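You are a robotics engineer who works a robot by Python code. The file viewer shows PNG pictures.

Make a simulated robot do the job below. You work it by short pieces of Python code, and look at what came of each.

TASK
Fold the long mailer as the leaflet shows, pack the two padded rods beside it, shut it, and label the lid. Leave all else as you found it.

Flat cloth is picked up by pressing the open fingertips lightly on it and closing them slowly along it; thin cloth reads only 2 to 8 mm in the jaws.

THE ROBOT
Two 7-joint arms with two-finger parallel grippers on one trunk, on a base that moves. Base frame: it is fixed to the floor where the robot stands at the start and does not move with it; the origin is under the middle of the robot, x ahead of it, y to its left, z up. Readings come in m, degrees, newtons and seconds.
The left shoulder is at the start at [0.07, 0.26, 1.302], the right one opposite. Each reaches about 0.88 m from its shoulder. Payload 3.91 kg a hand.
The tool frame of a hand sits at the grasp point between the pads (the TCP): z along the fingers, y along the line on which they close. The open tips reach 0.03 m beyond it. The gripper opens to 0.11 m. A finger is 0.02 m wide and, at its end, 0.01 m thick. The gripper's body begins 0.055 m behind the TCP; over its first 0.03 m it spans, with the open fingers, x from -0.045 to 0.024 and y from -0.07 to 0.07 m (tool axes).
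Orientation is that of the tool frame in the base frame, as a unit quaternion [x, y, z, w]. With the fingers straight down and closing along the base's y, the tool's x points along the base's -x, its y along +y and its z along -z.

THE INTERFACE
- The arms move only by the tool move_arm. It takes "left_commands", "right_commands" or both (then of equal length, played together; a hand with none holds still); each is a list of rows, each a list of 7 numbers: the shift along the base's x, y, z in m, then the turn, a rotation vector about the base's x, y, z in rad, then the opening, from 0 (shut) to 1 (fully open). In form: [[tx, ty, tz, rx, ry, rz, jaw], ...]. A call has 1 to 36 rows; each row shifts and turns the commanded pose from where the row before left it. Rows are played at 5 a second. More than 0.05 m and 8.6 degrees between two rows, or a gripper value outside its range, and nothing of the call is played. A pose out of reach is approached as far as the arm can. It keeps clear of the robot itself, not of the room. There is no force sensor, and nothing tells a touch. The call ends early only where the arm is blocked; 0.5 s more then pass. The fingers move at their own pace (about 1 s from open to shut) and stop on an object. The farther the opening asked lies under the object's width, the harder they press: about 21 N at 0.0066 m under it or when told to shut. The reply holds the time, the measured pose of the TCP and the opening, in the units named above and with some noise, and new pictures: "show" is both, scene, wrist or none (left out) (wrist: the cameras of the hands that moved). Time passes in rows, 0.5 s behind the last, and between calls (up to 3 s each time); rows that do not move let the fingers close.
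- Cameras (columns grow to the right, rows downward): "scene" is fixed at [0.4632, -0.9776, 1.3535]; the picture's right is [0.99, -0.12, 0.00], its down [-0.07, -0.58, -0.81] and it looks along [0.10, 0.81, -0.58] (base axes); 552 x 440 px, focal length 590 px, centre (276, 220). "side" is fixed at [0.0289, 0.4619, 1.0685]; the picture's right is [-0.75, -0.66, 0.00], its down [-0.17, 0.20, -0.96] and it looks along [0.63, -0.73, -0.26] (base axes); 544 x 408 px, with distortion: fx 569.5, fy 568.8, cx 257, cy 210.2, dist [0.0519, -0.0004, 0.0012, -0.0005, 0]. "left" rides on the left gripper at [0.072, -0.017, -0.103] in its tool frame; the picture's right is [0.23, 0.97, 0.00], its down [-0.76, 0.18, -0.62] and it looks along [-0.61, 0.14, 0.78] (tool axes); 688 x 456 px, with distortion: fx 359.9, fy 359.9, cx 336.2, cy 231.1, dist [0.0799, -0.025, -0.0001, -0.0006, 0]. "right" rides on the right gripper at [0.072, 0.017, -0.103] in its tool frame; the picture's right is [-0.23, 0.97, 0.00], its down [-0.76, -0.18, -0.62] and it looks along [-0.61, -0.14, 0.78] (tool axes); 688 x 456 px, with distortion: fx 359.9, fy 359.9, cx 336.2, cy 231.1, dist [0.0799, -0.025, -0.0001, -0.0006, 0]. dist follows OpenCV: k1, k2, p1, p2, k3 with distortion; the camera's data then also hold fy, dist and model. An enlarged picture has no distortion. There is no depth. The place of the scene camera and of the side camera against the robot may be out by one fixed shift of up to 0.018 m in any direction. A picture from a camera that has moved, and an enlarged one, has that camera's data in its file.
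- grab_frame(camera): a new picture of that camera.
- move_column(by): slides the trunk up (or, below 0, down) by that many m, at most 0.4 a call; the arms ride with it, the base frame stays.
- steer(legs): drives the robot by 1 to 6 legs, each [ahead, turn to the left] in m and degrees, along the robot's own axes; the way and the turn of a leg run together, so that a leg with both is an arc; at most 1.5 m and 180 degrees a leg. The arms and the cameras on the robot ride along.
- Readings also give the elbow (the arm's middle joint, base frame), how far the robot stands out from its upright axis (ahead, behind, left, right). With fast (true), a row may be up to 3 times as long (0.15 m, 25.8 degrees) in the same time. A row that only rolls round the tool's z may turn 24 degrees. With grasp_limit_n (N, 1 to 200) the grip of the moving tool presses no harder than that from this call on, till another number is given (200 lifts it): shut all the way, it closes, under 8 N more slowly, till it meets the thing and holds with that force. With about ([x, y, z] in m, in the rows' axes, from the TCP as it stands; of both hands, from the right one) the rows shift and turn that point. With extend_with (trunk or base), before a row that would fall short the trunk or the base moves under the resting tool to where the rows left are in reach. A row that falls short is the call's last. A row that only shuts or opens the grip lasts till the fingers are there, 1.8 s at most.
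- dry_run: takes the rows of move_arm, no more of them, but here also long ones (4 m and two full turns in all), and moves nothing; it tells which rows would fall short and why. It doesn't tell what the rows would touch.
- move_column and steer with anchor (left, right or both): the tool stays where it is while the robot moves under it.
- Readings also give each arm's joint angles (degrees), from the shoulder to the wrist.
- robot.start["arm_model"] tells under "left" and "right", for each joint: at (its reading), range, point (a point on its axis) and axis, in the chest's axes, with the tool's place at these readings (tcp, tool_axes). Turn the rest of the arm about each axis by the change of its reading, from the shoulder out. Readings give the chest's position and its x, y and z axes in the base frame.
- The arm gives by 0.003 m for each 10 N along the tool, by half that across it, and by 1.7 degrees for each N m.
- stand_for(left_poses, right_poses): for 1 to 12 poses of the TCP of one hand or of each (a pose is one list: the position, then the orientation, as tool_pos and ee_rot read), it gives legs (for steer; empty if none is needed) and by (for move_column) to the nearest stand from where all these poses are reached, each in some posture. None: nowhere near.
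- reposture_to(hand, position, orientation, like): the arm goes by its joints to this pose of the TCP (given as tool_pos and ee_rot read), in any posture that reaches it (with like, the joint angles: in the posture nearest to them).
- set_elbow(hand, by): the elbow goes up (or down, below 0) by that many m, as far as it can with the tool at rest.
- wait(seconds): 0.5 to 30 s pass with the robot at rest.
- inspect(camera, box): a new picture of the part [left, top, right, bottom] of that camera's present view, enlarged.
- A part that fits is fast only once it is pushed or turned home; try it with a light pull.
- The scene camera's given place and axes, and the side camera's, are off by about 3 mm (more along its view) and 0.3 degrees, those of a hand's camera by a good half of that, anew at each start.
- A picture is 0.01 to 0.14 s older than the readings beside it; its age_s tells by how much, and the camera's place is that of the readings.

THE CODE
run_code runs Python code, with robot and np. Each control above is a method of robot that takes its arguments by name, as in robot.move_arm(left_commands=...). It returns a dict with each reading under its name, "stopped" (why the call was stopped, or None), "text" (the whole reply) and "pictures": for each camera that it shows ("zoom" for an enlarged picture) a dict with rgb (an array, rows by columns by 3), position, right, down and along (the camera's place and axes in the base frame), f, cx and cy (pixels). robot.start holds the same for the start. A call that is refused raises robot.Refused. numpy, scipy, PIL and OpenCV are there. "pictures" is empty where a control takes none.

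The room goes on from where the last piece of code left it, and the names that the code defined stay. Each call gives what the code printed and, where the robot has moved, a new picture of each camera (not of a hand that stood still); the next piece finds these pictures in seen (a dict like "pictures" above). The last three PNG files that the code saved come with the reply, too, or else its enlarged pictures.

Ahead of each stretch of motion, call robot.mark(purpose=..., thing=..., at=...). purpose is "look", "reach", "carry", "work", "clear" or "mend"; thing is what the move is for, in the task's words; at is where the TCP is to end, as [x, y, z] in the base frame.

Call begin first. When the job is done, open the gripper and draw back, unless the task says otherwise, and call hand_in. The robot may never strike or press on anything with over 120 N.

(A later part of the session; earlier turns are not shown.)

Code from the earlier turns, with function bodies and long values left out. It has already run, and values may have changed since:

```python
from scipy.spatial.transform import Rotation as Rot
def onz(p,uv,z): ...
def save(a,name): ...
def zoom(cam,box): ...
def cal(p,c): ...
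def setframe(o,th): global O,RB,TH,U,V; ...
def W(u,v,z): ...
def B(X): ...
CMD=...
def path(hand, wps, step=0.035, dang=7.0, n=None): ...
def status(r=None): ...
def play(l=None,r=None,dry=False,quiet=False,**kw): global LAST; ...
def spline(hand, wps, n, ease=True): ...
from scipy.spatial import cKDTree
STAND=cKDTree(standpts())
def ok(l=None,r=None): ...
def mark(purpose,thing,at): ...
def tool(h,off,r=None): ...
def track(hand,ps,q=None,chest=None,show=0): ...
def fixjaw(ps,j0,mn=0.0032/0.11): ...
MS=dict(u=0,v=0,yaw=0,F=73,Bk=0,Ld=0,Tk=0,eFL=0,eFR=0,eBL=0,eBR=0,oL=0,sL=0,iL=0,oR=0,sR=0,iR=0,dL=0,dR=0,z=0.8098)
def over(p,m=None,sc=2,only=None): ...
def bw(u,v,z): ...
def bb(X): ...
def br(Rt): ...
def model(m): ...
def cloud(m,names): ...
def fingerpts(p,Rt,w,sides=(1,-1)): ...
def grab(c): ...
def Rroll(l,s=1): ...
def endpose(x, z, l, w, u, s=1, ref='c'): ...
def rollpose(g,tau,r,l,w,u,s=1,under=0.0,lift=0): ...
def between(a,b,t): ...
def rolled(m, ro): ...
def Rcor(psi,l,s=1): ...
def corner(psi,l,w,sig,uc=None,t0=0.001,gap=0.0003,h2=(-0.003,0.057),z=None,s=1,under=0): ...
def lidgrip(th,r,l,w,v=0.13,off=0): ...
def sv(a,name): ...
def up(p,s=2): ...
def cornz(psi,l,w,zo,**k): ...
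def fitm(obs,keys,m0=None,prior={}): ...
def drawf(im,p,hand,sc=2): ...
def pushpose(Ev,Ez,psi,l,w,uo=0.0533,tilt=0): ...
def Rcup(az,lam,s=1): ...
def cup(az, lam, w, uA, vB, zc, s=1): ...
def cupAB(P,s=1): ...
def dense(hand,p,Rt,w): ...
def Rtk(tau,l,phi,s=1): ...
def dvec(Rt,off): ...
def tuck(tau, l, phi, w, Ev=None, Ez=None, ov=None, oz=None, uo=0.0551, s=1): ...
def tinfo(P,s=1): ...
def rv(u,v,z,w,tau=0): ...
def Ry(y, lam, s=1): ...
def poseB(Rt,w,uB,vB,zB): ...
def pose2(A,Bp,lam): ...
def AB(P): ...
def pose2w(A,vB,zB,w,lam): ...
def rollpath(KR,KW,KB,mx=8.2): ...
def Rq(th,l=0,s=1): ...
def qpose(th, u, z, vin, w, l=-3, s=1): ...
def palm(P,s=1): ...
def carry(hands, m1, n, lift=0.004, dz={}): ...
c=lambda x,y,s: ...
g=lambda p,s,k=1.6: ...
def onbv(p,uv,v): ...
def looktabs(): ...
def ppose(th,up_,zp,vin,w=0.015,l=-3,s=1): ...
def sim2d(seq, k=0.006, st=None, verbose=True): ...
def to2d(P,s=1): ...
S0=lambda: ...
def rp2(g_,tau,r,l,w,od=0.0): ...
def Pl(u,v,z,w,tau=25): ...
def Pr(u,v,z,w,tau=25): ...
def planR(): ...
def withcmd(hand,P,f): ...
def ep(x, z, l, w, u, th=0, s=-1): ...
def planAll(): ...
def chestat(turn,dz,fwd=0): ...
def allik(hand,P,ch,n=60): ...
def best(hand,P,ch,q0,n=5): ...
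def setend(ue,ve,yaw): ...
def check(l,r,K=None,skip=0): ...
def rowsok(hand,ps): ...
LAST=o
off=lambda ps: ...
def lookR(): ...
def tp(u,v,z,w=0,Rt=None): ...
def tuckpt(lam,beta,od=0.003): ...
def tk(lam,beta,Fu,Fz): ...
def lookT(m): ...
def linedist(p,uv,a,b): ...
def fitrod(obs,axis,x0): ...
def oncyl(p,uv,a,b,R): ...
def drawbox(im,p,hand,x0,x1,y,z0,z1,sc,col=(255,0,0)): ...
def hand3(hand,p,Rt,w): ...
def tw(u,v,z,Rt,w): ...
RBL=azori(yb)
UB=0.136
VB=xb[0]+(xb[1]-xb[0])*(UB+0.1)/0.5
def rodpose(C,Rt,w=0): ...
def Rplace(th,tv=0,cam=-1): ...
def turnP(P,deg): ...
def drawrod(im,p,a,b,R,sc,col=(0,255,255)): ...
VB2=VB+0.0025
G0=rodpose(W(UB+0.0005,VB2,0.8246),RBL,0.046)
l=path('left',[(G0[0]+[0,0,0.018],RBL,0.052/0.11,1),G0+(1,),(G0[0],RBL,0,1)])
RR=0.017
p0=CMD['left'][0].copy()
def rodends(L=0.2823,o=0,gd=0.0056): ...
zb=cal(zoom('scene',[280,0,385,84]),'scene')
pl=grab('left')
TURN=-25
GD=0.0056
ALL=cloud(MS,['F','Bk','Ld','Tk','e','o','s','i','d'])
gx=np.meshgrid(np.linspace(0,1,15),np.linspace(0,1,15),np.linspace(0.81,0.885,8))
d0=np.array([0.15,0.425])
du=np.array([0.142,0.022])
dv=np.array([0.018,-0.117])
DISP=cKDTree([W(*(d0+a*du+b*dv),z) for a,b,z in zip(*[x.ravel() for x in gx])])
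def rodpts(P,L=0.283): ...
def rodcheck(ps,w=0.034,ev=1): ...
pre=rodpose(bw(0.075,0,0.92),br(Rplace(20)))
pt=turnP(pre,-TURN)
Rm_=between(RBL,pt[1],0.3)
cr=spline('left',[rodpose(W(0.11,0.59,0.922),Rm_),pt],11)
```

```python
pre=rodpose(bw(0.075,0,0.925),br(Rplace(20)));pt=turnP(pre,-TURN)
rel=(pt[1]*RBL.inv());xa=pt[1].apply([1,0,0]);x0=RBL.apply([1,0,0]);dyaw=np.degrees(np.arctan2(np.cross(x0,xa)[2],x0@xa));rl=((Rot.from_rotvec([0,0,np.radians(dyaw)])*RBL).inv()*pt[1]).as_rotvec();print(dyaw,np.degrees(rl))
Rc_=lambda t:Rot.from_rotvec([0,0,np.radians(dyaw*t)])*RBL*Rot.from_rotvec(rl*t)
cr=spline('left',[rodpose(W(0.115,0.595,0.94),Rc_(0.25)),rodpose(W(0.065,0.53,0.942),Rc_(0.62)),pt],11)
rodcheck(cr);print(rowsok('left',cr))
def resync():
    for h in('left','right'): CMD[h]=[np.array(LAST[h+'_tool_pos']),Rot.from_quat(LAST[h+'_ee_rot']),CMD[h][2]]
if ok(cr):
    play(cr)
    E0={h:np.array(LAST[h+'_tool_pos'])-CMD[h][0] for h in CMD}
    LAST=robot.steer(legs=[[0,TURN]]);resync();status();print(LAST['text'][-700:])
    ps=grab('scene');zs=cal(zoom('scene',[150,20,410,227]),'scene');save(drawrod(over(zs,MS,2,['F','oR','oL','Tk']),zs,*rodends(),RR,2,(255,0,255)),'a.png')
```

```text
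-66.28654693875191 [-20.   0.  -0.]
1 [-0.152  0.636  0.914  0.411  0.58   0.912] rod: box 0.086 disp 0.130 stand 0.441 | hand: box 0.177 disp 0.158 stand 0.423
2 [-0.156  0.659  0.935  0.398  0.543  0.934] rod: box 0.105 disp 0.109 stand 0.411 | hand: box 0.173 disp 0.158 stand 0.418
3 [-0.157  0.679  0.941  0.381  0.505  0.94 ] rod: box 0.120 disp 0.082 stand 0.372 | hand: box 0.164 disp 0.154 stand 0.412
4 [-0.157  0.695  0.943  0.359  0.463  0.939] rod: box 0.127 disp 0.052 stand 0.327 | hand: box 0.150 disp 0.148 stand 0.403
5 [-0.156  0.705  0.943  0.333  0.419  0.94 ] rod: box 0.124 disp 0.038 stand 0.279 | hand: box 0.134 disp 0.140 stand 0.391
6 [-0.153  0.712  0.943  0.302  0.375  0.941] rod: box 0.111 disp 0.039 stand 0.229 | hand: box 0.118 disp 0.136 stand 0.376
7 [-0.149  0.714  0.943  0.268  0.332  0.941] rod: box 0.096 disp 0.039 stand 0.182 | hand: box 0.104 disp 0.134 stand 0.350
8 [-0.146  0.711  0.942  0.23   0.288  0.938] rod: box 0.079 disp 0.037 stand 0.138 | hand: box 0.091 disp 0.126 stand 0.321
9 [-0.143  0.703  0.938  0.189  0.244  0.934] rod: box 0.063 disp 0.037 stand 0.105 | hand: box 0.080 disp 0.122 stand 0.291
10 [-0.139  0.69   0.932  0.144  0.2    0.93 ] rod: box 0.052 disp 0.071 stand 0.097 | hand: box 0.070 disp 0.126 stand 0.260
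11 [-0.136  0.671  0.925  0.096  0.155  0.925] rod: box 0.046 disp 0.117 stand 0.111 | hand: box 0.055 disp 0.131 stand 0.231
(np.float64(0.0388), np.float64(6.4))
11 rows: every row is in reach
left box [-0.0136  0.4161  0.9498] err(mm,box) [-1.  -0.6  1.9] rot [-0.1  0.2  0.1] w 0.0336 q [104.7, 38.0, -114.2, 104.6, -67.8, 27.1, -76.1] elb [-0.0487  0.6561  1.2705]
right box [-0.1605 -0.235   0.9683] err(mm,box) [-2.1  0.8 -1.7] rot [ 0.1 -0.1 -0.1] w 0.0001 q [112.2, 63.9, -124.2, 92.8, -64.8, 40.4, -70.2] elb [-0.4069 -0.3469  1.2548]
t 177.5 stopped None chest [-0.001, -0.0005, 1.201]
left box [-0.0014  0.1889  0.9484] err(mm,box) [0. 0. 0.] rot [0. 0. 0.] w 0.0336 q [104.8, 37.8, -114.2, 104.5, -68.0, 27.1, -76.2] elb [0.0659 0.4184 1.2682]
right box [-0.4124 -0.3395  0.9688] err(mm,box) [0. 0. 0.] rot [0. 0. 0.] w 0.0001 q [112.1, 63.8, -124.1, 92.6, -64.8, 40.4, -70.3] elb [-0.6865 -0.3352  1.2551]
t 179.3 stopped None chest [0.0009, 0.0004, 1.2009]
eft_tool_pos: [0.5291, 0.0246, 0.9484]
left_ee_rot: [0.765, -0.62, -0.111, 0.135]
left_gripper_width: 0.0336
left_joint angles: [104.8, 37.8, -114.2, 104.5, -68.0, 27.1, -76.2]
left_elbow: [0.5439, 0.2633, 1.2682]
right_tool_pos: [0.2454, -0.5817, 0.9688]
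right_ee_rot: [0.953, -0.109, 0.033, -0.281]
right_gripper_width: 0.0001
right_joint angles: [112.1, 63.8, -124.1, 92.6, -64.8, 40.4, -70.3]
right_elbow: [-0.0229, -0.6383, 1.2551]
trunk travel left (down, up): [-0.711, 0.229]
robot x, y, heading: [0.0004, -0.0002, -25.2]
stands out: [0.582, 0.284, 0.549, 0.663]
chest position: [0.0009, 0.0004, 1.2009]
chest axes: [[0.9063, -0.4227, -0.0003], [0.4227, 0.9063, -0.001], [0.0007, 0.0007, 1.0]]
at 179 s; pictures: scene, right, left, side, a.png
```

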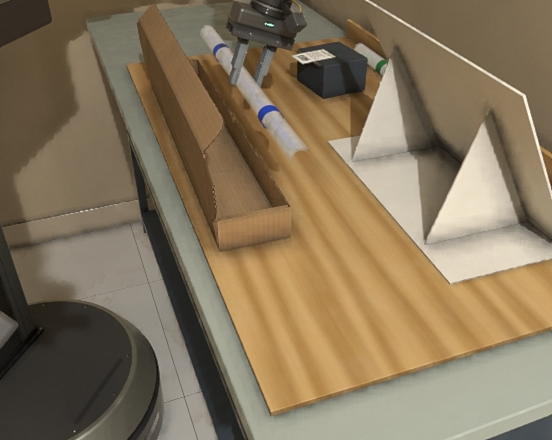

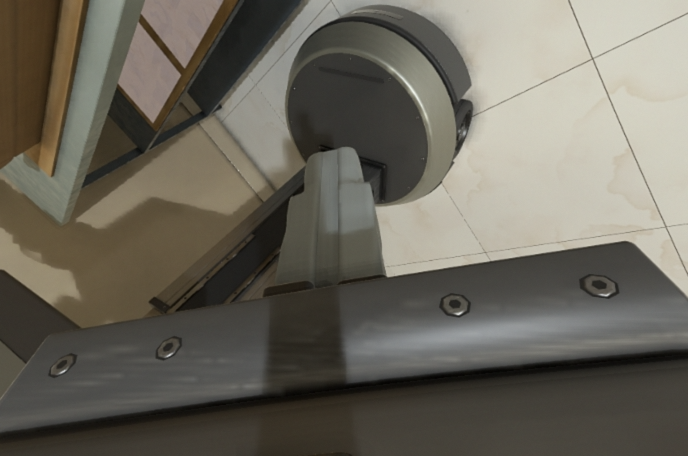

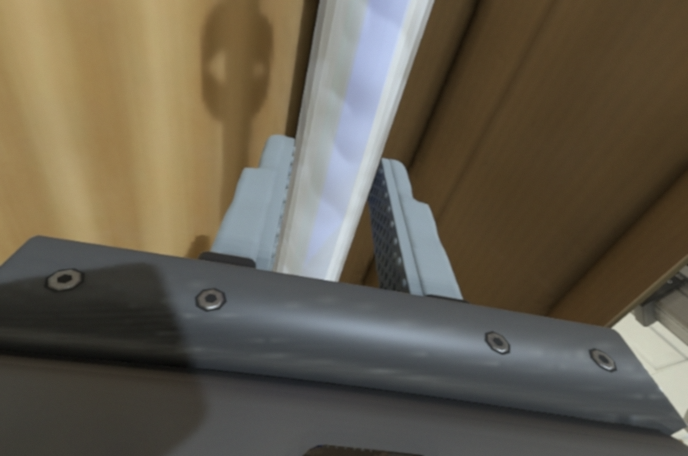

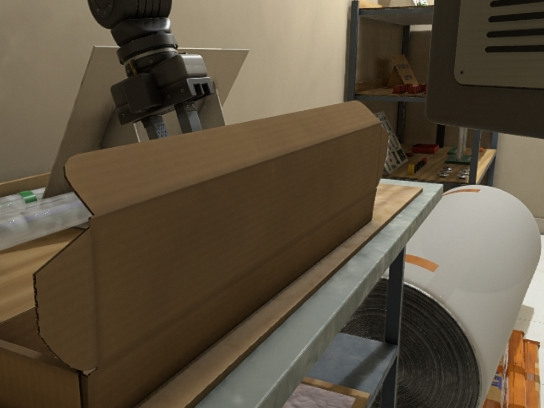

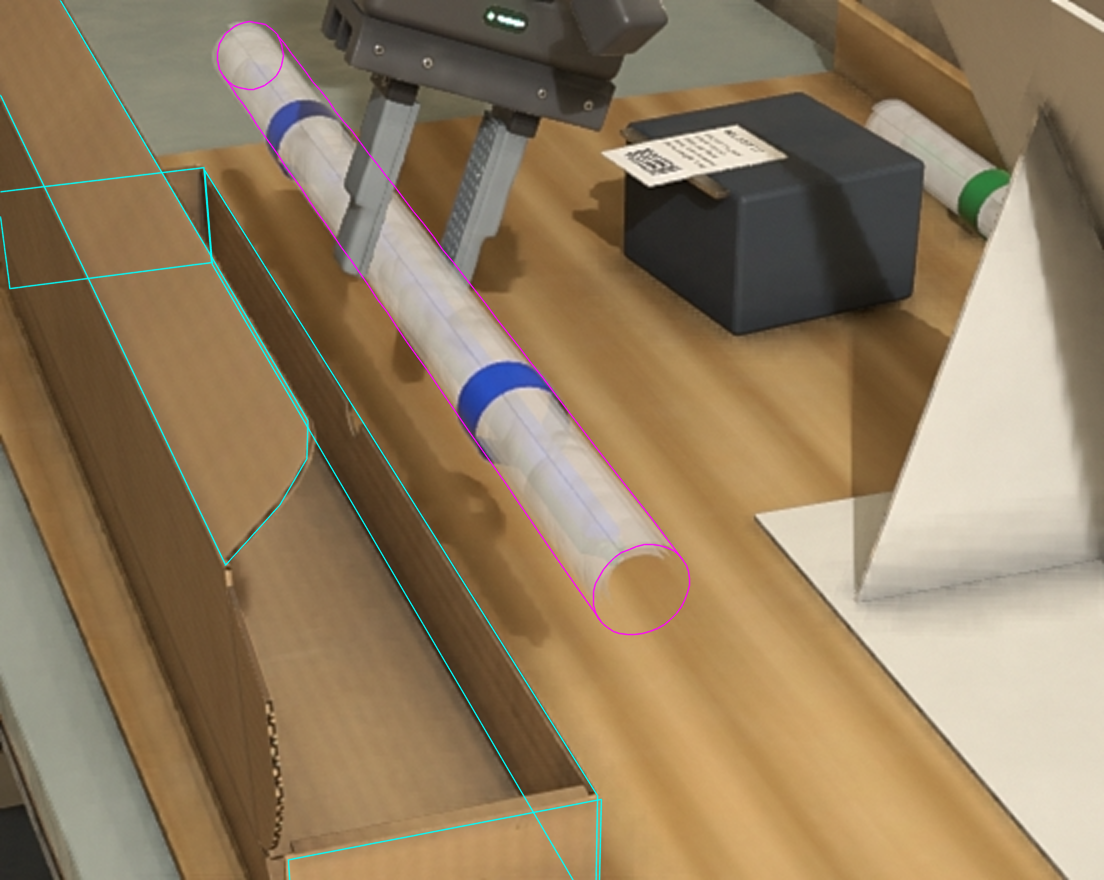

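```python
def bp(u,z,th,w=0,v=0): return rodpose(bw(u,v,0.8098+z),br(Rplace(th)),w)
pl_=spline('left',[bp(0.03,0.092,23),bp(0.003,0.062,25),bp(-0.016,0.032,25)],4)+[bp(-0.021,0.0192,25)]
rodcheck(pl_);rodcheck([bp(-0.021,0.0192,25,0.041),bp(0.003,0.07,25,0.041)]);print(rowsok('left',pl_))
if ok(pl_):
    play(pl_)
    zs=cal(zoom('scene',[150,40,390,231]),'scene');save(drawrod(over(zs,MS,2,['F','oR','oL']),zs,*rodends(),RR,2,(255,0,255)),'a.png');print([np.round(bb(x)-[0,0,0.8098],4) for x in rodends()])
```

```text
1 [-0.036  0.472  0.913 -0.044 -0.094  0.912] rod: box 0.034 disp 0.172 stand 0.187 | hand: box 0.039 disp 0.179 stand 0.097
2 [-0.062  0.472  0.894 -0.069 -0.094  0.894] rod: box 0.020 disp 0.196 stand 0.206 | hand: box 0.023 disp 0.189 stand 0.105
3 [-0.082  0.473  0.869 -0.09  -0.093  0.869] rod: box 0.002 disp 0.216 stand 0.218 | hand: box 0.018 disp 0.194 stand 0.111
4 [-0.099  0.473  0.842 -0.107 -0.093  0.842] rod: box 0.001 disp 0.233 stand 0.230 | hand: box 0.017 disp 0.199 stand 0.127
5 [-0.104  0.473  0.829 -0.112 -0.093  0.829] rod: box 0.001 disp 0.238 stand 0.233 | hand: box 0.011 disp 0.200 stand 0.133
1 [-0.104  0.473  0.829 -0.112 -0.093  0.829] rod: box 0.001 disp 0.238 stand 0.233 | hand: box 0.008 disp 0.200 stand 0.133
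2 [-0.08   0.473  0.88  -0.088 -0.093  0.88 ] rod: box 0.008 disp 0.214 stand 0.219 | hand: box 0.022 disp 0.196 stand 0.111
(np.float64(0.0326), np.float64(1.8))
5 rows: every row is in reach
left box [-0.1007  0.1913  0.852 ] err(mm,box) [-3.3  1.5  0.9] rot [ 0.2 -0.1  0.1] w 0.0336 q [89.7, 35.5, -112.6, 113.5, -59.2, 13.8, -66.2] elb [0.0691 0.4017 1.1869]
right box [-0.4129 -0.3393  0.9684] err(mm,box) [-0.6  0.2 -0.4] rot [-0.  -0.   0.1] w 0.0001 q [112.1, 63.8, -124.1, 92.6, -64.8, 40.4, -70.3] elb [-0.6831 -0.3367  1.2541]
t 180.9 stopped None chest [0.0002, -0.0006, 1.2005]
[array([-0.0249,  0.2838,  0.0211]), array([-0.0236, -0.2808,  0.0191])]
at 181 s; pictures: scene, left, side, a.png
```

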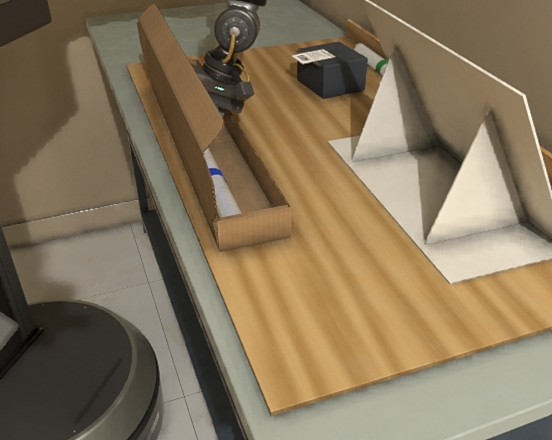

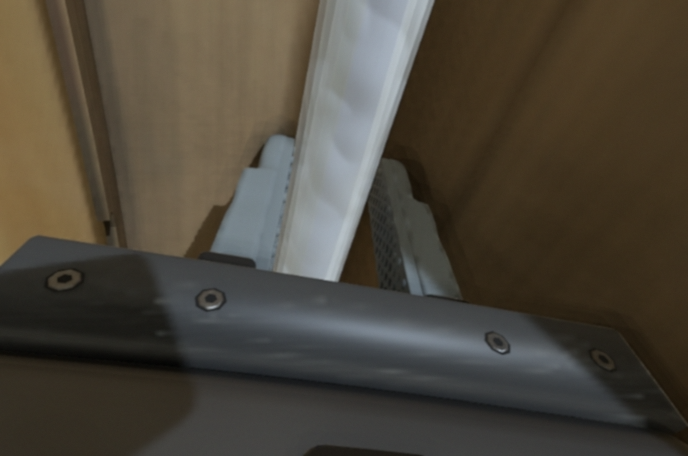

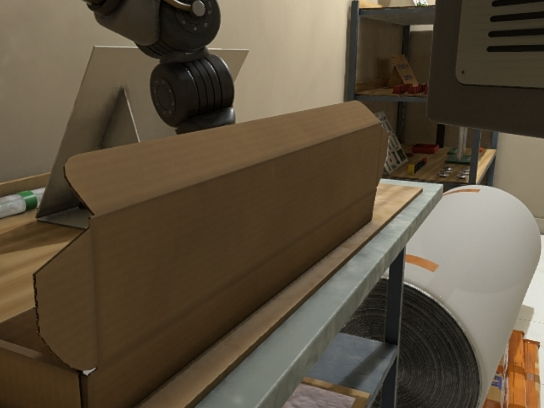

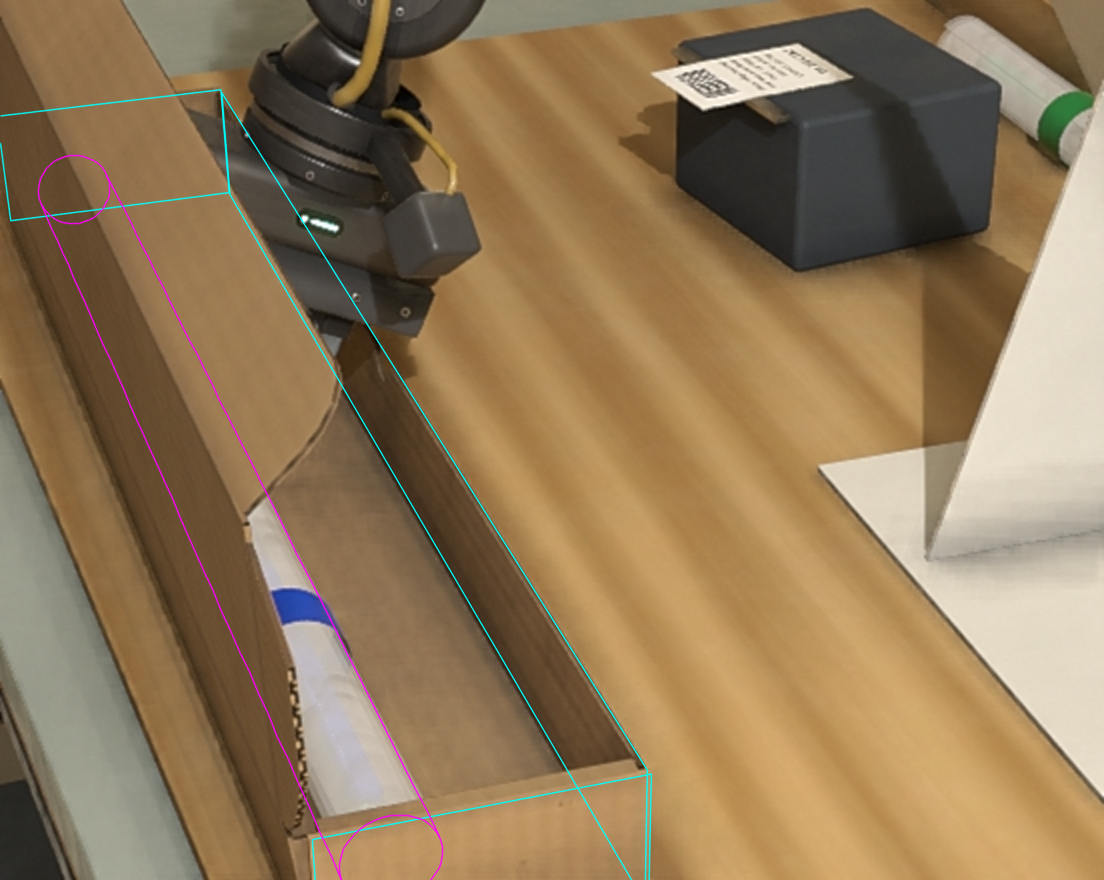

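```python
p_,R_,j_=CMD['left'];eu=bw(1,0,0)-bw(0,0,0)
op=[(p_+0.002*eu+[0,0,-0.001],R_,0.040/0.11)]*2
YG=-1.0;UG=0.386;VG=0.2475
RG=Rot.from_rotvec([0,0,np.radians(YG)])*Rplace(-26,10)
GG=rodpose(W(UG,VG,0.8255),RG,0.044);PRE=(GG[0]-RG.apply([0,0,0.045]),RG,0.044/0.11)
go=withcmd('left',op[-1],lambda:spline('left',[bp(0.006,0.074,25,0.04),rodpose(W(0.05,0.255,0.925),Rplace(8,4),0.04),rodpose(W(0.27,0.27,0.915),Rplace(-20,9),0.044),PRE],13));go=fixjaw(go,op[-1][2])
for i,P in enumerate(op[:1]+go+[GG]):
    H=hand3('left',P[0],P[1],P[2]*0.11);T_=np.array([B(x) for x in H]);print(i,np.round(B(P[0]+P[1].apply([0,0,0.03])),3),'box %.3f disp %.3f stand %.3f'%tuple(K.query(H)[0].min() for K in(ALL,DISP,STAND)),'umax<rim',round(T_[T_[:,2]<0.858][:,0].max(),4) if (T_[:,2]<0.858).any() else '','zmin',round(T_[:,2].min()-0.8085,4))
print(rowsok('left',op+go),track('left',op+go+[GG],show=5)[:3])
if ok(op+go+[GG]):
    mark('clear','blue padded rod',go[1][0]);play(op+go[:2],quiet=True)
    mark('reach','green padded rod',PRE[0]);play(go[2:])
    pl=grab('left');Ag=(W(0.381,-0.034,0.8255),W(0.391,0.529,0.8255));save(drawf(drawrod(up(pl,2),pl,*Ag,0.017,2),pl,'left'),'a.png')
```

```text
0 [-0.108  0.19   0.823] box 0.010 disp 0.198 stand 0.132 umax<rim -0.0522 zmin 0.0034
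1 [-0.094  0.189  0.862] box 0.020 disp 0.198 stand 0.116 umax<rim -0.0651 zmin 0.0426
2 [-0.074  0.191  0.885] box 0.020 disp 0.192 stand 0.112 umax<rim  zmin 0.0661
3 [-0.045  0.206  0.9  ] box 0.032 disp 0.172 stand 0.117 umax<rim  zmin 0.0829
4 [-0.009  0.228  0.912] box 0.055 disp 0.149 stand 0.105 umax<rim  zmin 0.0963
5 [0.029 0.248 0.919] box 0.070 disp 0.122 stand 0.082 umax<rim  zmin 0.1047
6 [0.066 0.258 0.919] box 0.093 disp 0.090 stand 0.066 umax<rim  zmin 0.1074
7 [0.105 0.265 0.918] box 0.123 disp 0.060 stand 0.054 umax<rim  zmin 0.1087
8 [0.146 0.269 0.917] box 0.158 disp 0.044 stand 0.050 umax<rim  zmin 0.1056
9 [0.188 0.272 0.915] box 0.194 disp 0.037 stand 0.055 umax<rim  zmin 0.1013
10 [0.229 0.272 0.913] box 0.221 disp 0.037 stand 0.062 umax<rim  zmin 0.0967
11 [0.267 0.27  0.91 ] box 0.245 disp 0.042 stand 0.072 umax<rim  zmin 0.0909
12 [0.302 0.266 0.901] box 0.271 disp 0.048 stand 0.081 umax<rim  zmin 0.0811
13 [0.336 0.261 0.883] box 0.291 disp 0.050 stand 0.090 umax<rim  zmin 0.0615
14 [0.369 0.255 0.86 ] box 0.309 disp 0.038 stand 0.096 umax<rim 0.3503 zmin 0.0381
15 [0.388 0.246 0.821] box 0.314 disp 0.031 stand 0.089 umax<rim 0.4158 zmin -0.0018
1 [  90.   36. -113.  112.  -59.   14.  -67.] 0.0001 elb [0.07 0.4  1.19] stand 0.139
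6 [ 105.   46. -113.  114.  -68.   18.  -74.] 0.0 elb [0.07 0.47 1.26] stand 0.103
11 [ 108.   53. -119.   96.  -66.    1. -100.] 0.0 elb [0.06 0.52 1.26] stand 0.049
16 [  94.   42. -122.   57.  -43.    2. -123.] 0.0 elb [0.07 0.45 1.2 ] stand 0.097
17 [  87.   36. -123.   43.  -38.    8. -126.] 0.0 elb [0.07 0.41 1.17] stand 0.089
(np.float64(0.0425), np.float64(5.1)) (np.float64(5.1859757367082785e-05), np.float64(13.63004377130153), np.float64(14.07439875686827))
17 rows: every row is in reach
left box [0.3547 0.2599 0.8878] err(mm,box) [-1.6 -0.2  0.9] rot [ 0.1 -0.   0.1] w 0.0439 q [93.8, 42.6, -122.4, 57.8, -42.6, 1.6, -123.2] elb [0.0709 0.4482 1.2069]
right box [-0.4129 -0.3402  0.9703] err(mm,box) [-0.6 -0.7  1.5] rot [ 0.1 -0.1  0.2] w 0.0001 q [111.8, 63.8, -124.1, 92.6, -64.5, 40.3, -70.3] elb [-0.6852 -0.3387  1.2548]
t 185.1 stopped None chest [-0.0005, 0.0002, 1.2028]
at 185 s; pictures: scene, left, side, a.png
```

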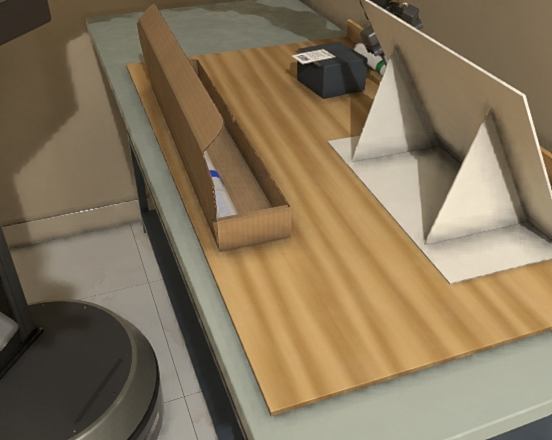

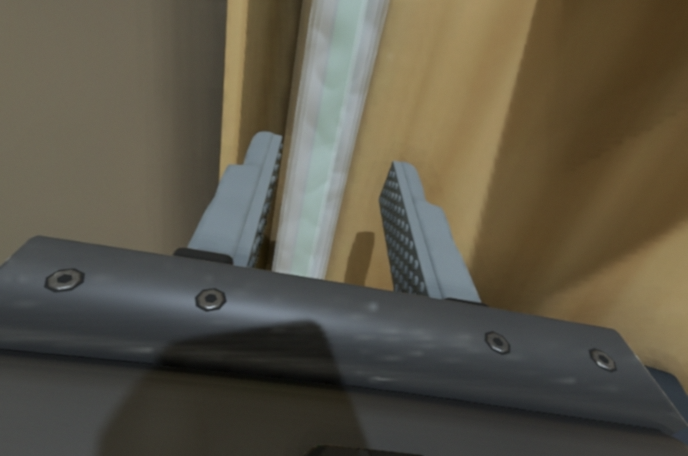

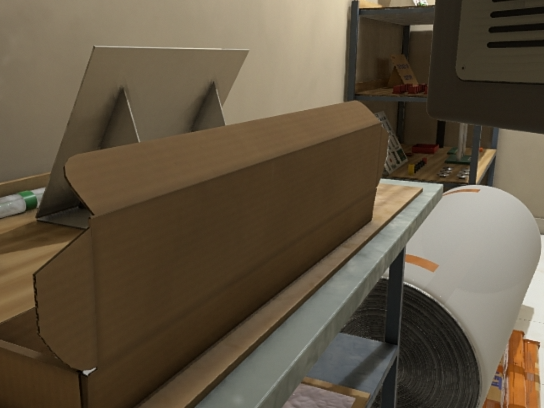

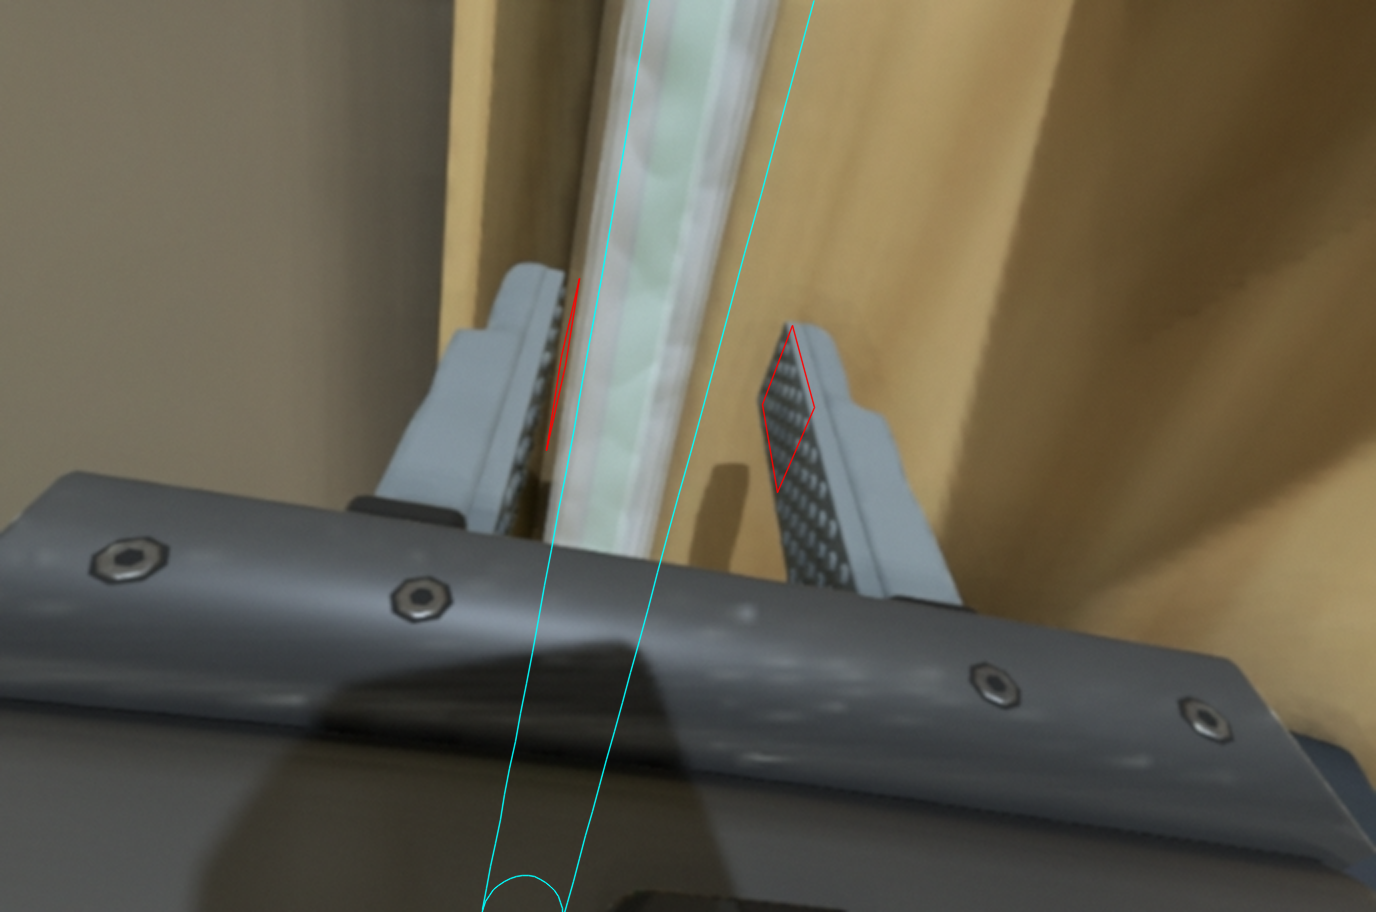

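```python
zl=zoom('left',[200,0,440,159]);save(g(zl,1.6,1.5),'a.png')
bx=4
cc=lambda x,y:(x/2+bx,y/2)
xg2=fitrod([(pl,cc(618,0)),(pl,cc(545,540)),(pl,cc(780,0)),(pl,cc(650,555))],'v',[0.39,0.39,0.017])
print('rim foot',[np.round(B(onz(pl,cc(*uv),0.8085)),4) for uv in((607,0),(568,270))])
for z in(0.845,0.853,0.86): print(z,'rim top',[np.round(B(onz(pl,cc(*uv),z)),4) for uv in((495,0),(478,330),(455,0))])
```

```text
[0.3935 0.3854 0.0167] [ 0.3 -0.3  0.3 -0.3]
rim foot [array([0.4213, 0.1945, 0.8085]), array([0.4215, 0.2613, 0.8085])]
0.845 rim top [array([0.4278, 0.2015, 0.845 ]), array([0.4252, 0.2736, 0.845 ]), array([0.4378, 0.2033, 0.845 ])]
0.853 rim top [array([0.4222, 0.2018, 0.853 ]), array([0.4197, 0.2701, 0.853 ]), array([0.4317, 0.2035, 0.853 ])]
0.86 rim top [array([0.4172, 0.202 , 0.86  ]), array([0.4149, 0.267 , 0.86  ]), array([0.4263, 0.2036, 0.86  ])]
at 185 s; pictures: a.png
```

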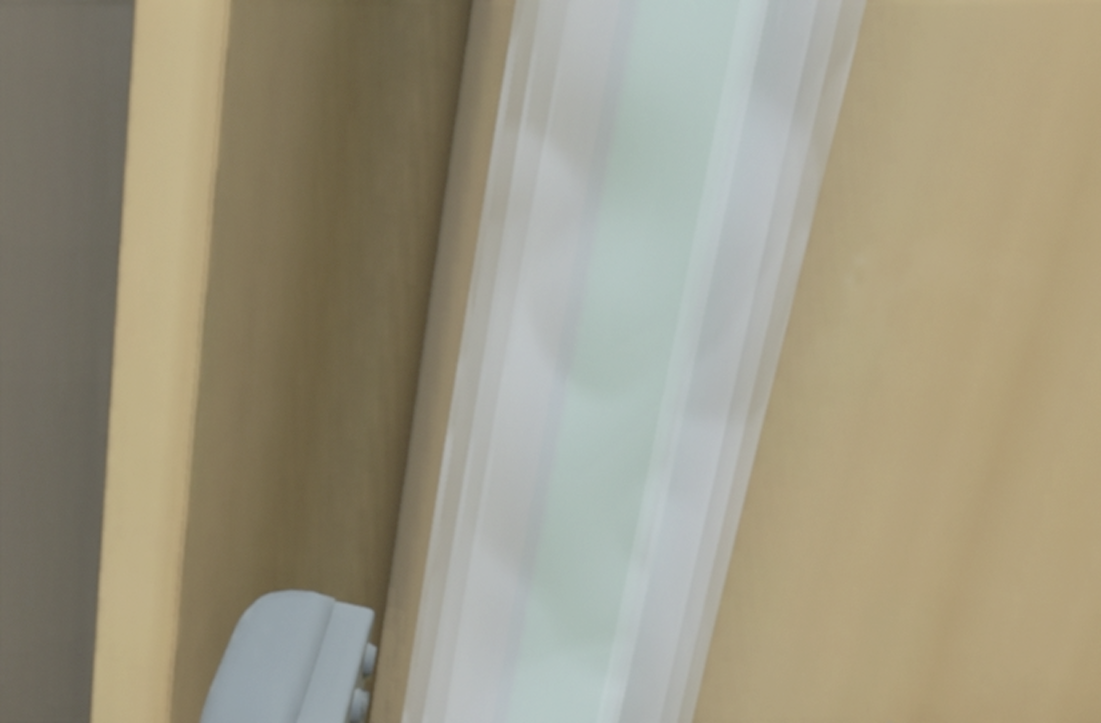

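```python
GD=0.005;RG=Rplace(-22,10);E_=np.array(LAST['left_tool_pos'])-CMD['left'][0]
GG=rodpose(W(0.3895,VG,0.8255)-E_*[1,1,0],RG,0.0408);MID=(GG[0]-RG.apply([0,0,0.018]),RG,0.0408/0.11)
for P in(MID,GG):
    T_=np.array([B(x+E_) for x in hand3('left',P[0],P[1],P[2]*0.11)]);print('umax',round(T_[T_[:,2]<0.856][:,0].max(),4),'zmin',round(T_[:,2].min()-0.8085,4))
l=[MID,GG,GG,(GG[0],RG,0)];l=[MID,GG,(GG[0],RG,0)]
if ok(l):
    mark('reach','green padded rod',GG[0]);play(l)
    pl=grab('left');save(drawf(drawrod(up(pl,2),pl,W(0.3895,-0.034,0.8252),W(0.3895,0.529,0.8252),0.0167,2),pl,'left'),'a.png')
```

```text
umax 0.4115 zmin 0.0182
umax 0.4182 zmin 0.0018
3 rows: every row is in reach
left box [0.3798 0.2519 0.8514] err(mm,box) [-2.  -0.1  3.1] rot [-0.1 -0.3  0.1] w 0.0341 q [85.6, 32.1, -124.9, 32.5, -40.5, 17.7, -126.5] elb [0.0647 0.3856 1.1595]
right box [-0.413  -0.3401  0.9703] err(mm,box) [-0.6 -0.6  1.5] rot [ 0.1 -0.1  0.2] w 0.0001 q [111.8, 63.8, -124.1, 92.6, -64.5, 40.3, -70.3] elb [-0.6852 -0.3387  1.2548]
t 186.5 stopped None chest [-0.0007, 0.0003, 1.2028]
at 187 s; pictures: scene, left, side, a.png
```

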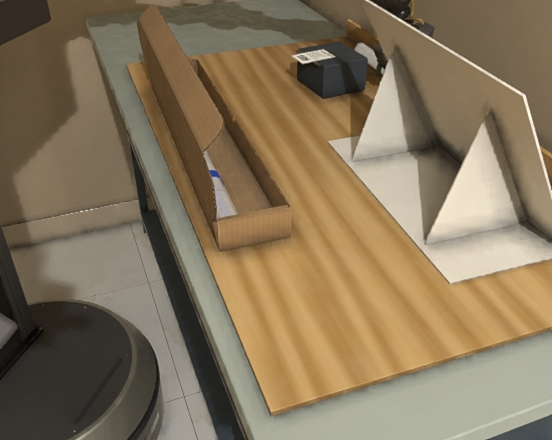

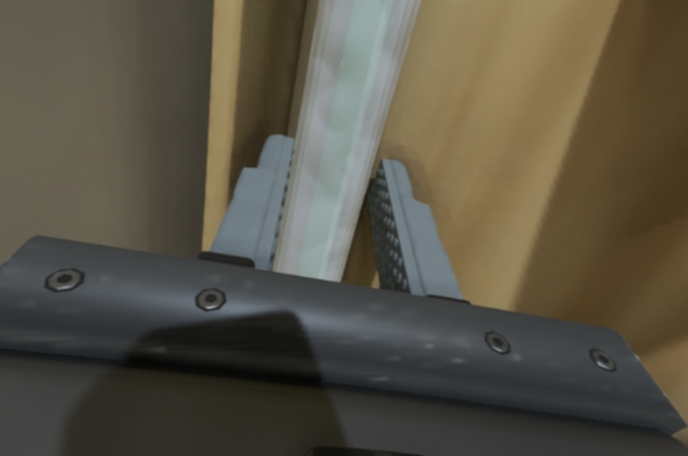

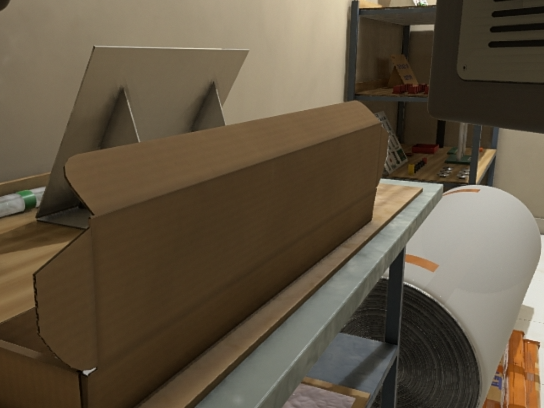

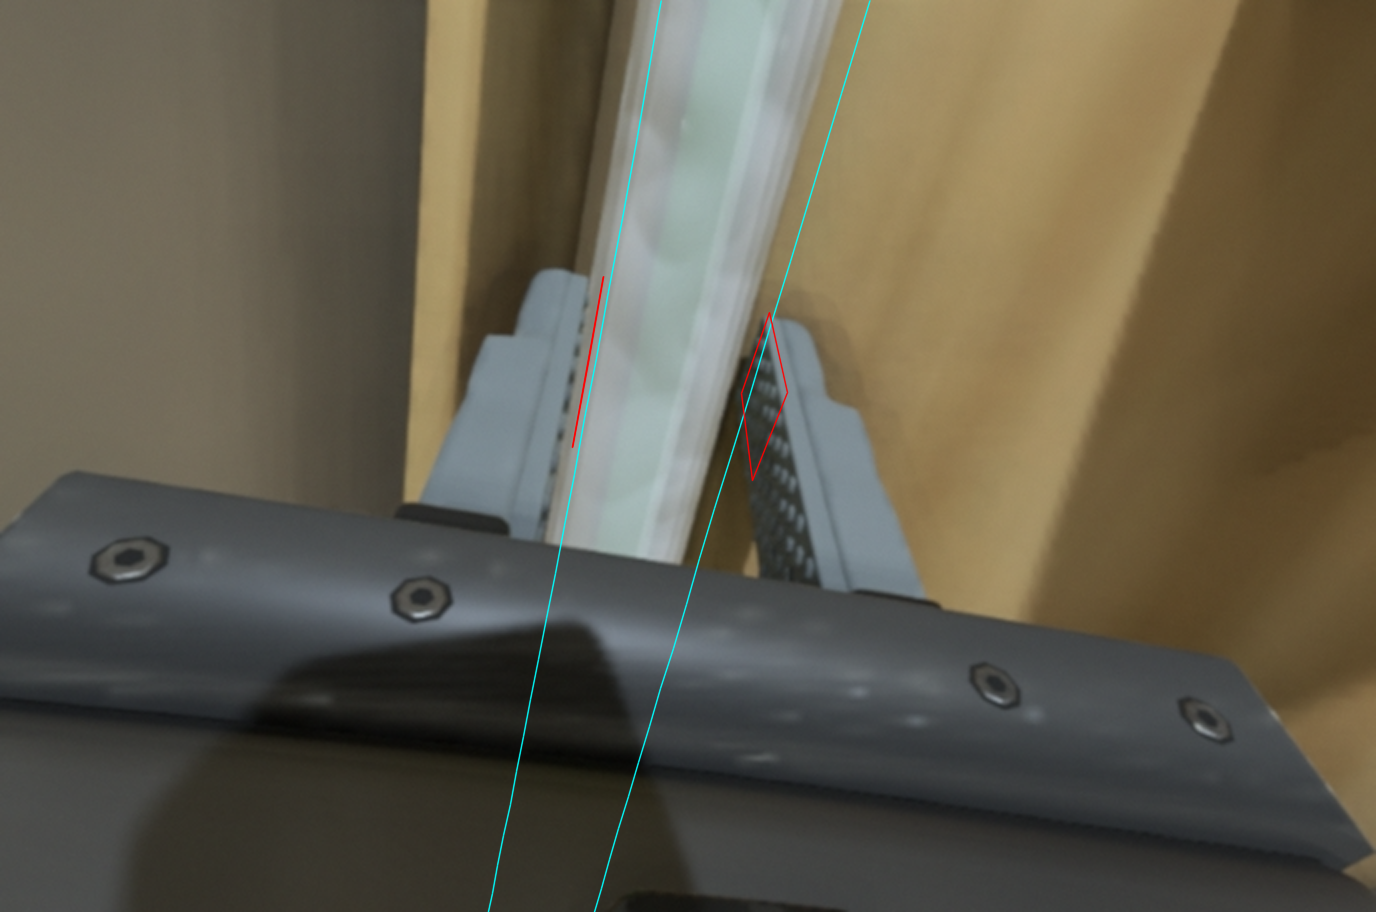

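```python
Rm=Rot.from_quat(LAST['left_ee_rot']);Pm=np.array(LAST['left_tool_pos'])
CL=Rm.inv().apply(W(0.39,VG,0.8253)-Pm);AL=RG.inv().apply(V);print(CL,AL)
def rodpts(P,L=0.283): return P[0]+P[1].apply(CL+np.outer(np.linspace(-L,L,80),AL))
def gpose(C,Rt,w=0): return (np.array(C)-Rt.apply(CL),Rt,w/0.11)
def rodends(L=0.2823):
    R=Rot.from_quat(LAST['left_ee_rot']);P0=np.array(LAST['left_tool_pos']);return P0+R.apply(CL-L*AL),P0+R.apply(CL+L*AL)
pre=gpose(bw(0.07,0,0.92),br(Rplace(14,10)))
cr=[gpose(W(0.386,VG,0.842),RG)]
cr+=withcmd('left',cr[0],lambda:spline('left',[gpose(W(0.372,0.275,0.905),RG),gpose(W(0.345,0.42,0.935),Rplace(-20,10)),gpose(W(0.25,0.462,0.935),Rplace(-12,10)),gpose(W(0.11,0.39,0.932),Rplace(2,10)),pre],18))
rodcheck(cr);print(rowsok('left',cr),track('left',cr,show=5)[:3]);ok(cr)
```

```text
[-0.0006  0.0005  0.0283] [-0.9848  0.     -0.1736]
1 [ 0.386 -0.036  0.842  0.386  0.531  0.842] rod: box 0.398 disp 0.059 stand 0.059 | hand: box 0.329 disp 0.043 stand 0.107
2 [ 0.379 -0.024  0.882  0.379  0.542  0.882] rod: box 0.391 disp 0.052 stand 0.072 | hand: box 0.334 disp 0.058 stand 0.124
3 [ 0.371 -0.006  0.907  0.371  0.56   0.907] rod: box 0.385 disp 0.048 stand 0.077 | hand: box 0.336 disp 0.054 stand 0.138
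4 [0.366 0.027 0.918 0.366 0.593 0.918] rod: box 0.382 disp 0.048 stand 0.079 | hand: box 0.337 disp 0.041 stand 0.160
5 [0.363 0.07  0.927 0.363 0.636 0.927] rod: box 0.380 disp 0.051 stand 0.080 | hand: box 0.337 disp 0.047 stand 0.193
6 [0.357 0.112 0.933 0.357 0.678 0.933] rod: box 0.375 disp 0.050 stand 0.078 | hand: box 0.334 disp 0.052 stand 0.226
7 [0.343 0.138 0.935 0.343 0.704 0.935] rod: box 0.362 disp 0.043 stand 0.067 | hand: box 0.323 disp 0.049 stand 0.244
8 [0.313 0.156 0.935 0.313 0.722 0.935] rod: box 0.332 disp 0.033 stand 0.044 | hand: box 0.299 disp 0.041 stand 0.251
9 [0.273 0.173 0.935 0.273 0.739 0.935] rod: box 0.293 disp 0.033 stand 0.027 | hand: box 0.268 disp 0.045 stand 0.257
10 [0.237 0.18  0.935 0.237 0.746 0.935] rod: box 0.259 disp 0.033 stand 0.030 | hand: box 0.243 disp 0.049 stand 0.258
11 [0.2   0.171 0.934 0.2   0.737 0.934] rod: box 0.223 disp 0.032 stand 0.039 | hand: box 0.214 disp 0.049 stand 0.246
12 [0.163 0.151 0.933 0.163 0.717 0.933] rod: box 0.187 disp 0.031 stand 0.059 | hand: box 0.181 disp 0.047 stand 0.223
13 [0.129 0.124 0.933 0.129 0.69  0.933] rod: box 0.156 disp 0.035 stand 0.069 | hand: box 0.151 disp 0.044 stand 0.198
14 [0.102 0.099 0.932 0.103 0.665 0.932] rod: box 0.132 disp 0.050 stand 0.069 | hand: box 0.129 disp 0.052 stand 0.176
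15 [0.078 0.073 0.93  0.079 0.639 0.931] rod: box 0.111 disp 0.067 stand 0.080 | hand: box 0.110 disp 0.069 stand 0.155
16 [0.054 0.045 0.929 0.057 0.611 0.929] rod: box 0.091 disp 0.087 stand 0.099 | hand: box 0.092 disp 0.090 stand 0.136
17 [0.032 0.014 0.927 0.036 0.58  0.927] rod: box 0.074 disp 0.106 stand 0.120 | hand: box 0.078 disp 0.113 stand 0.120
18 [ 0.011 -0.019  0.925  0.017  0.547  0.925] rod: box 0.060 disp 0.123 stand 0.139 | hand: box 0.068 disp 0.133 stand 0.109
19 [-0.006 -0.055  0.923  0.     0.511  0.923] rod: box 0.050 disp 0.139 stand 0.154 | hand: box 0.062 disp 0.150 stand 0.105
20 [-0.021 -0.094  0.92  -0.013  0.472  0.92 ] rod: box 0.043 disp 0.150 stand 0.167 | hand: box 0.059 disp 0.170 stand 0.109
1 [  88.   34. -124.   37.  -43.   16. -126.] 0.0 elb [0.07 0.39 1.18] stand 0.104
6 [ 107.   58. -125.   64.  -53.    9. -134.] 0.0 elb [0.05 0.56 1.25] stand 0.226
11 [ 120.   77. -124.   95.  -72.    6. -125.] 0.0 elb [-0.    0.67  1.24] stand 0.241
16 [ 115.   65. -121.  118.  -68.   12.  -90.] 0.0 elb [0.03 0.6  1.26] stand 0.135
20 [ 106.   45. -115.  115.  -59.   15.  -71.] 0.0 elb [0.06 0.47 1.27] stand 0.101
(np.float64(0.0446), np.float64(3.4)) (np.float64(3.222671239786383e-05), np.float64(10.409230953364926), np.float64(10.019289318432037))
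20 rows: every row is in reach
at 187 s; pictures: scene, side
```

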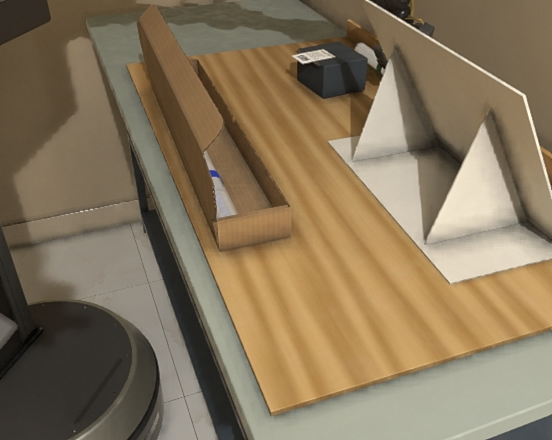

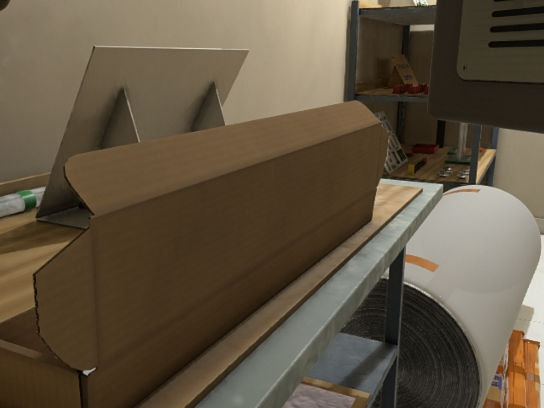

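```python
mark('carry','green padded rod',bw(0.018,0,0.85));play(cr[:1])
pl=grab('left');zb=cal(zoom('scene',[320,10,425,94]),'scene');zc=cal(zoom('side',[0,160,105,239]),'side')
save(np.hstack([drawrod(up(zb,1.5),zb,*rodends(),RR,1.5)[:615],drawrod(up(zc,1.5),zc,*rodends(),RR,1.5)[:615]]),'a.png')
```

```text
left box [0.3734 0.2524 0.8689] err(mm,box) [-2.6  0.6  0.7] rot [-0.2  0.1  0.1] w 0.0331 q [88.9, 34.9, -123.6, 39.5, -43.0, 14.1, -126.0] elb [0.0673 0.3983 1.1819]
right box [-0.4128 -0.3385  0.9689] err(mm,box) [-0.4  1.   0.1] rot [0.1 0.  0.3] w 0.0001 q [111.8, 63.8, -124.1, 92.6, -64.5, 40.3, -70.3] elb [-0.6852 -0.3387  1.2548]
t 187.4 stopped None chest [0.0016, -0.0002, 1.2025]
at 187 s; pictures: scene, left, side, a.png
```

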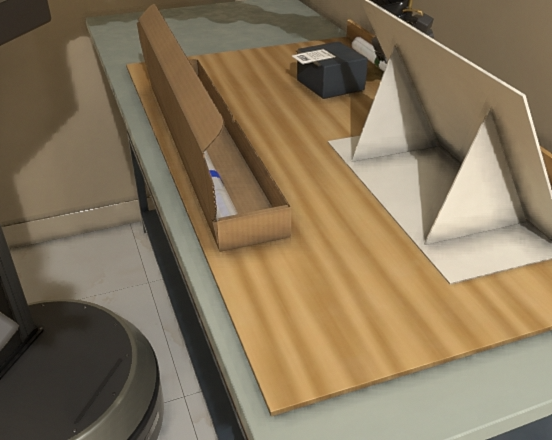

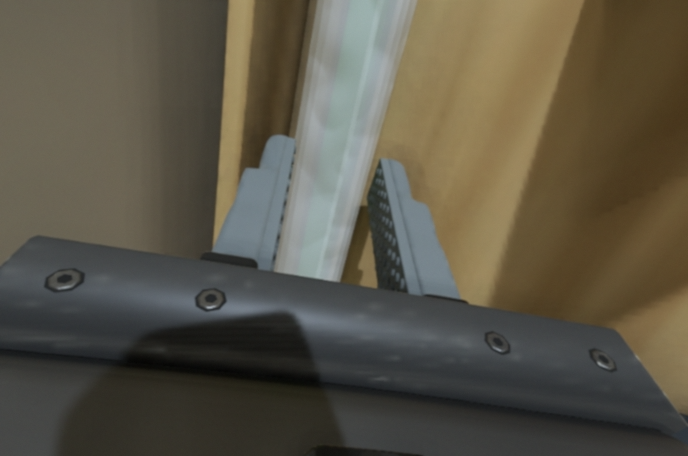

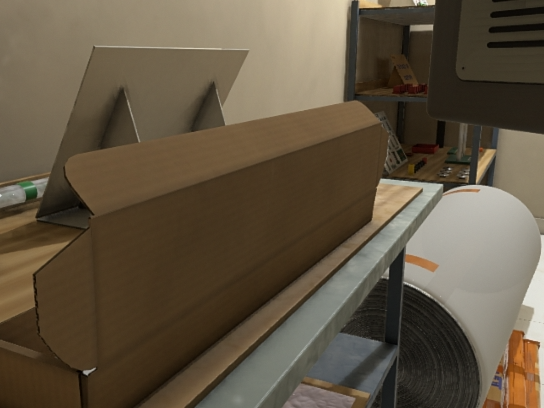

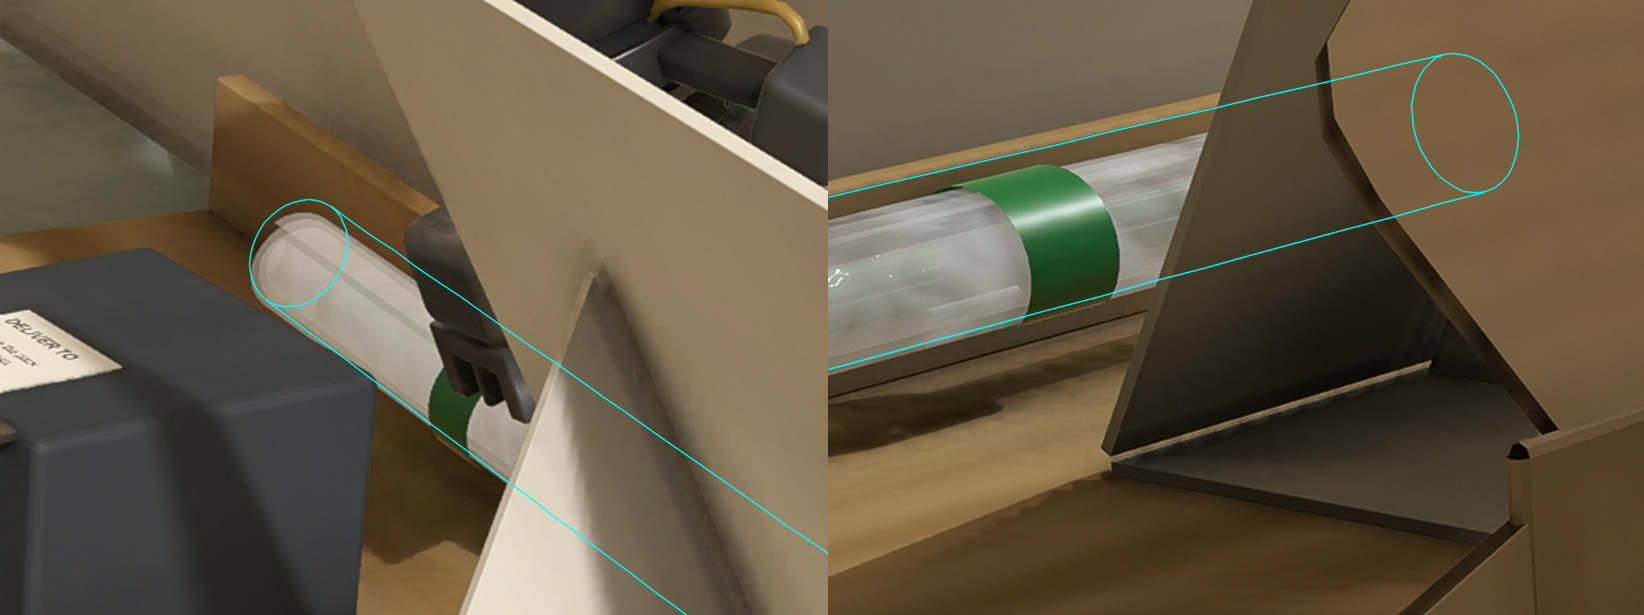

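```python
mark('mend','green padded rod: grip it deeper',GG[0])
D1=(GG[0]+[0,0,0.005],RG,0);D2=(GG[0]+[0,0,0.004],RG,0.0408/0.11);D3=(GG[0]+RG.apply([0,0,0.005])+0.001*U,RG,0.0408/0.11)
play([D1,D1,D2,D3])
T_=np.array([B(x) for x in fingerpts(np.array(LAST['left_tool_pos']),Rot.from_quat(LAST['left_ee_rot']),0.0408)]);print('umax',T_[T_[:,2]<0.856][:,0].max(),'zmin',T_[:,2].min()-0.8085,'tip',tool('left',[0,0,0.03]))
pl=grab('left');save(drawf(drawrod(up(pl,2),pl,W(0.3895,-0.034,0.8252),W(0.3895,0.529,0.8252),0.0167,2),pl,'left'),'a.png')
```

```text
left box [0.3806 0.2517 0.8501] err(mm,box) [-4.1  0.6  6.3] rot [-0.1 -0.4  0.3] w 0.0395 q [84.6, 30.8, -125.4, 29.5, -40.3, 19.3, -126.6] elb [0.0633 0.3757 1.1551]
right box [-0.4143 -0.3393  0.9689] err(mm,box) [-1.9  0.2  0.1] rot [ 0.  -0.2  0.2] w 0.0001 q [111.8, 63.8, -124.1, 92.6, -64.4, 40.3, -70.3] elb [-0.6852 -0.3387  1.2548]
t 188.6 stopped None chest [-0.0012, -0.0014, 1.2033]
umax 0.41855789757145073 zmin 0.002609793586737741 tip [0.3919 0.2465 0.8228]
at 189 s; pictures: scene, left, side, a.png
```

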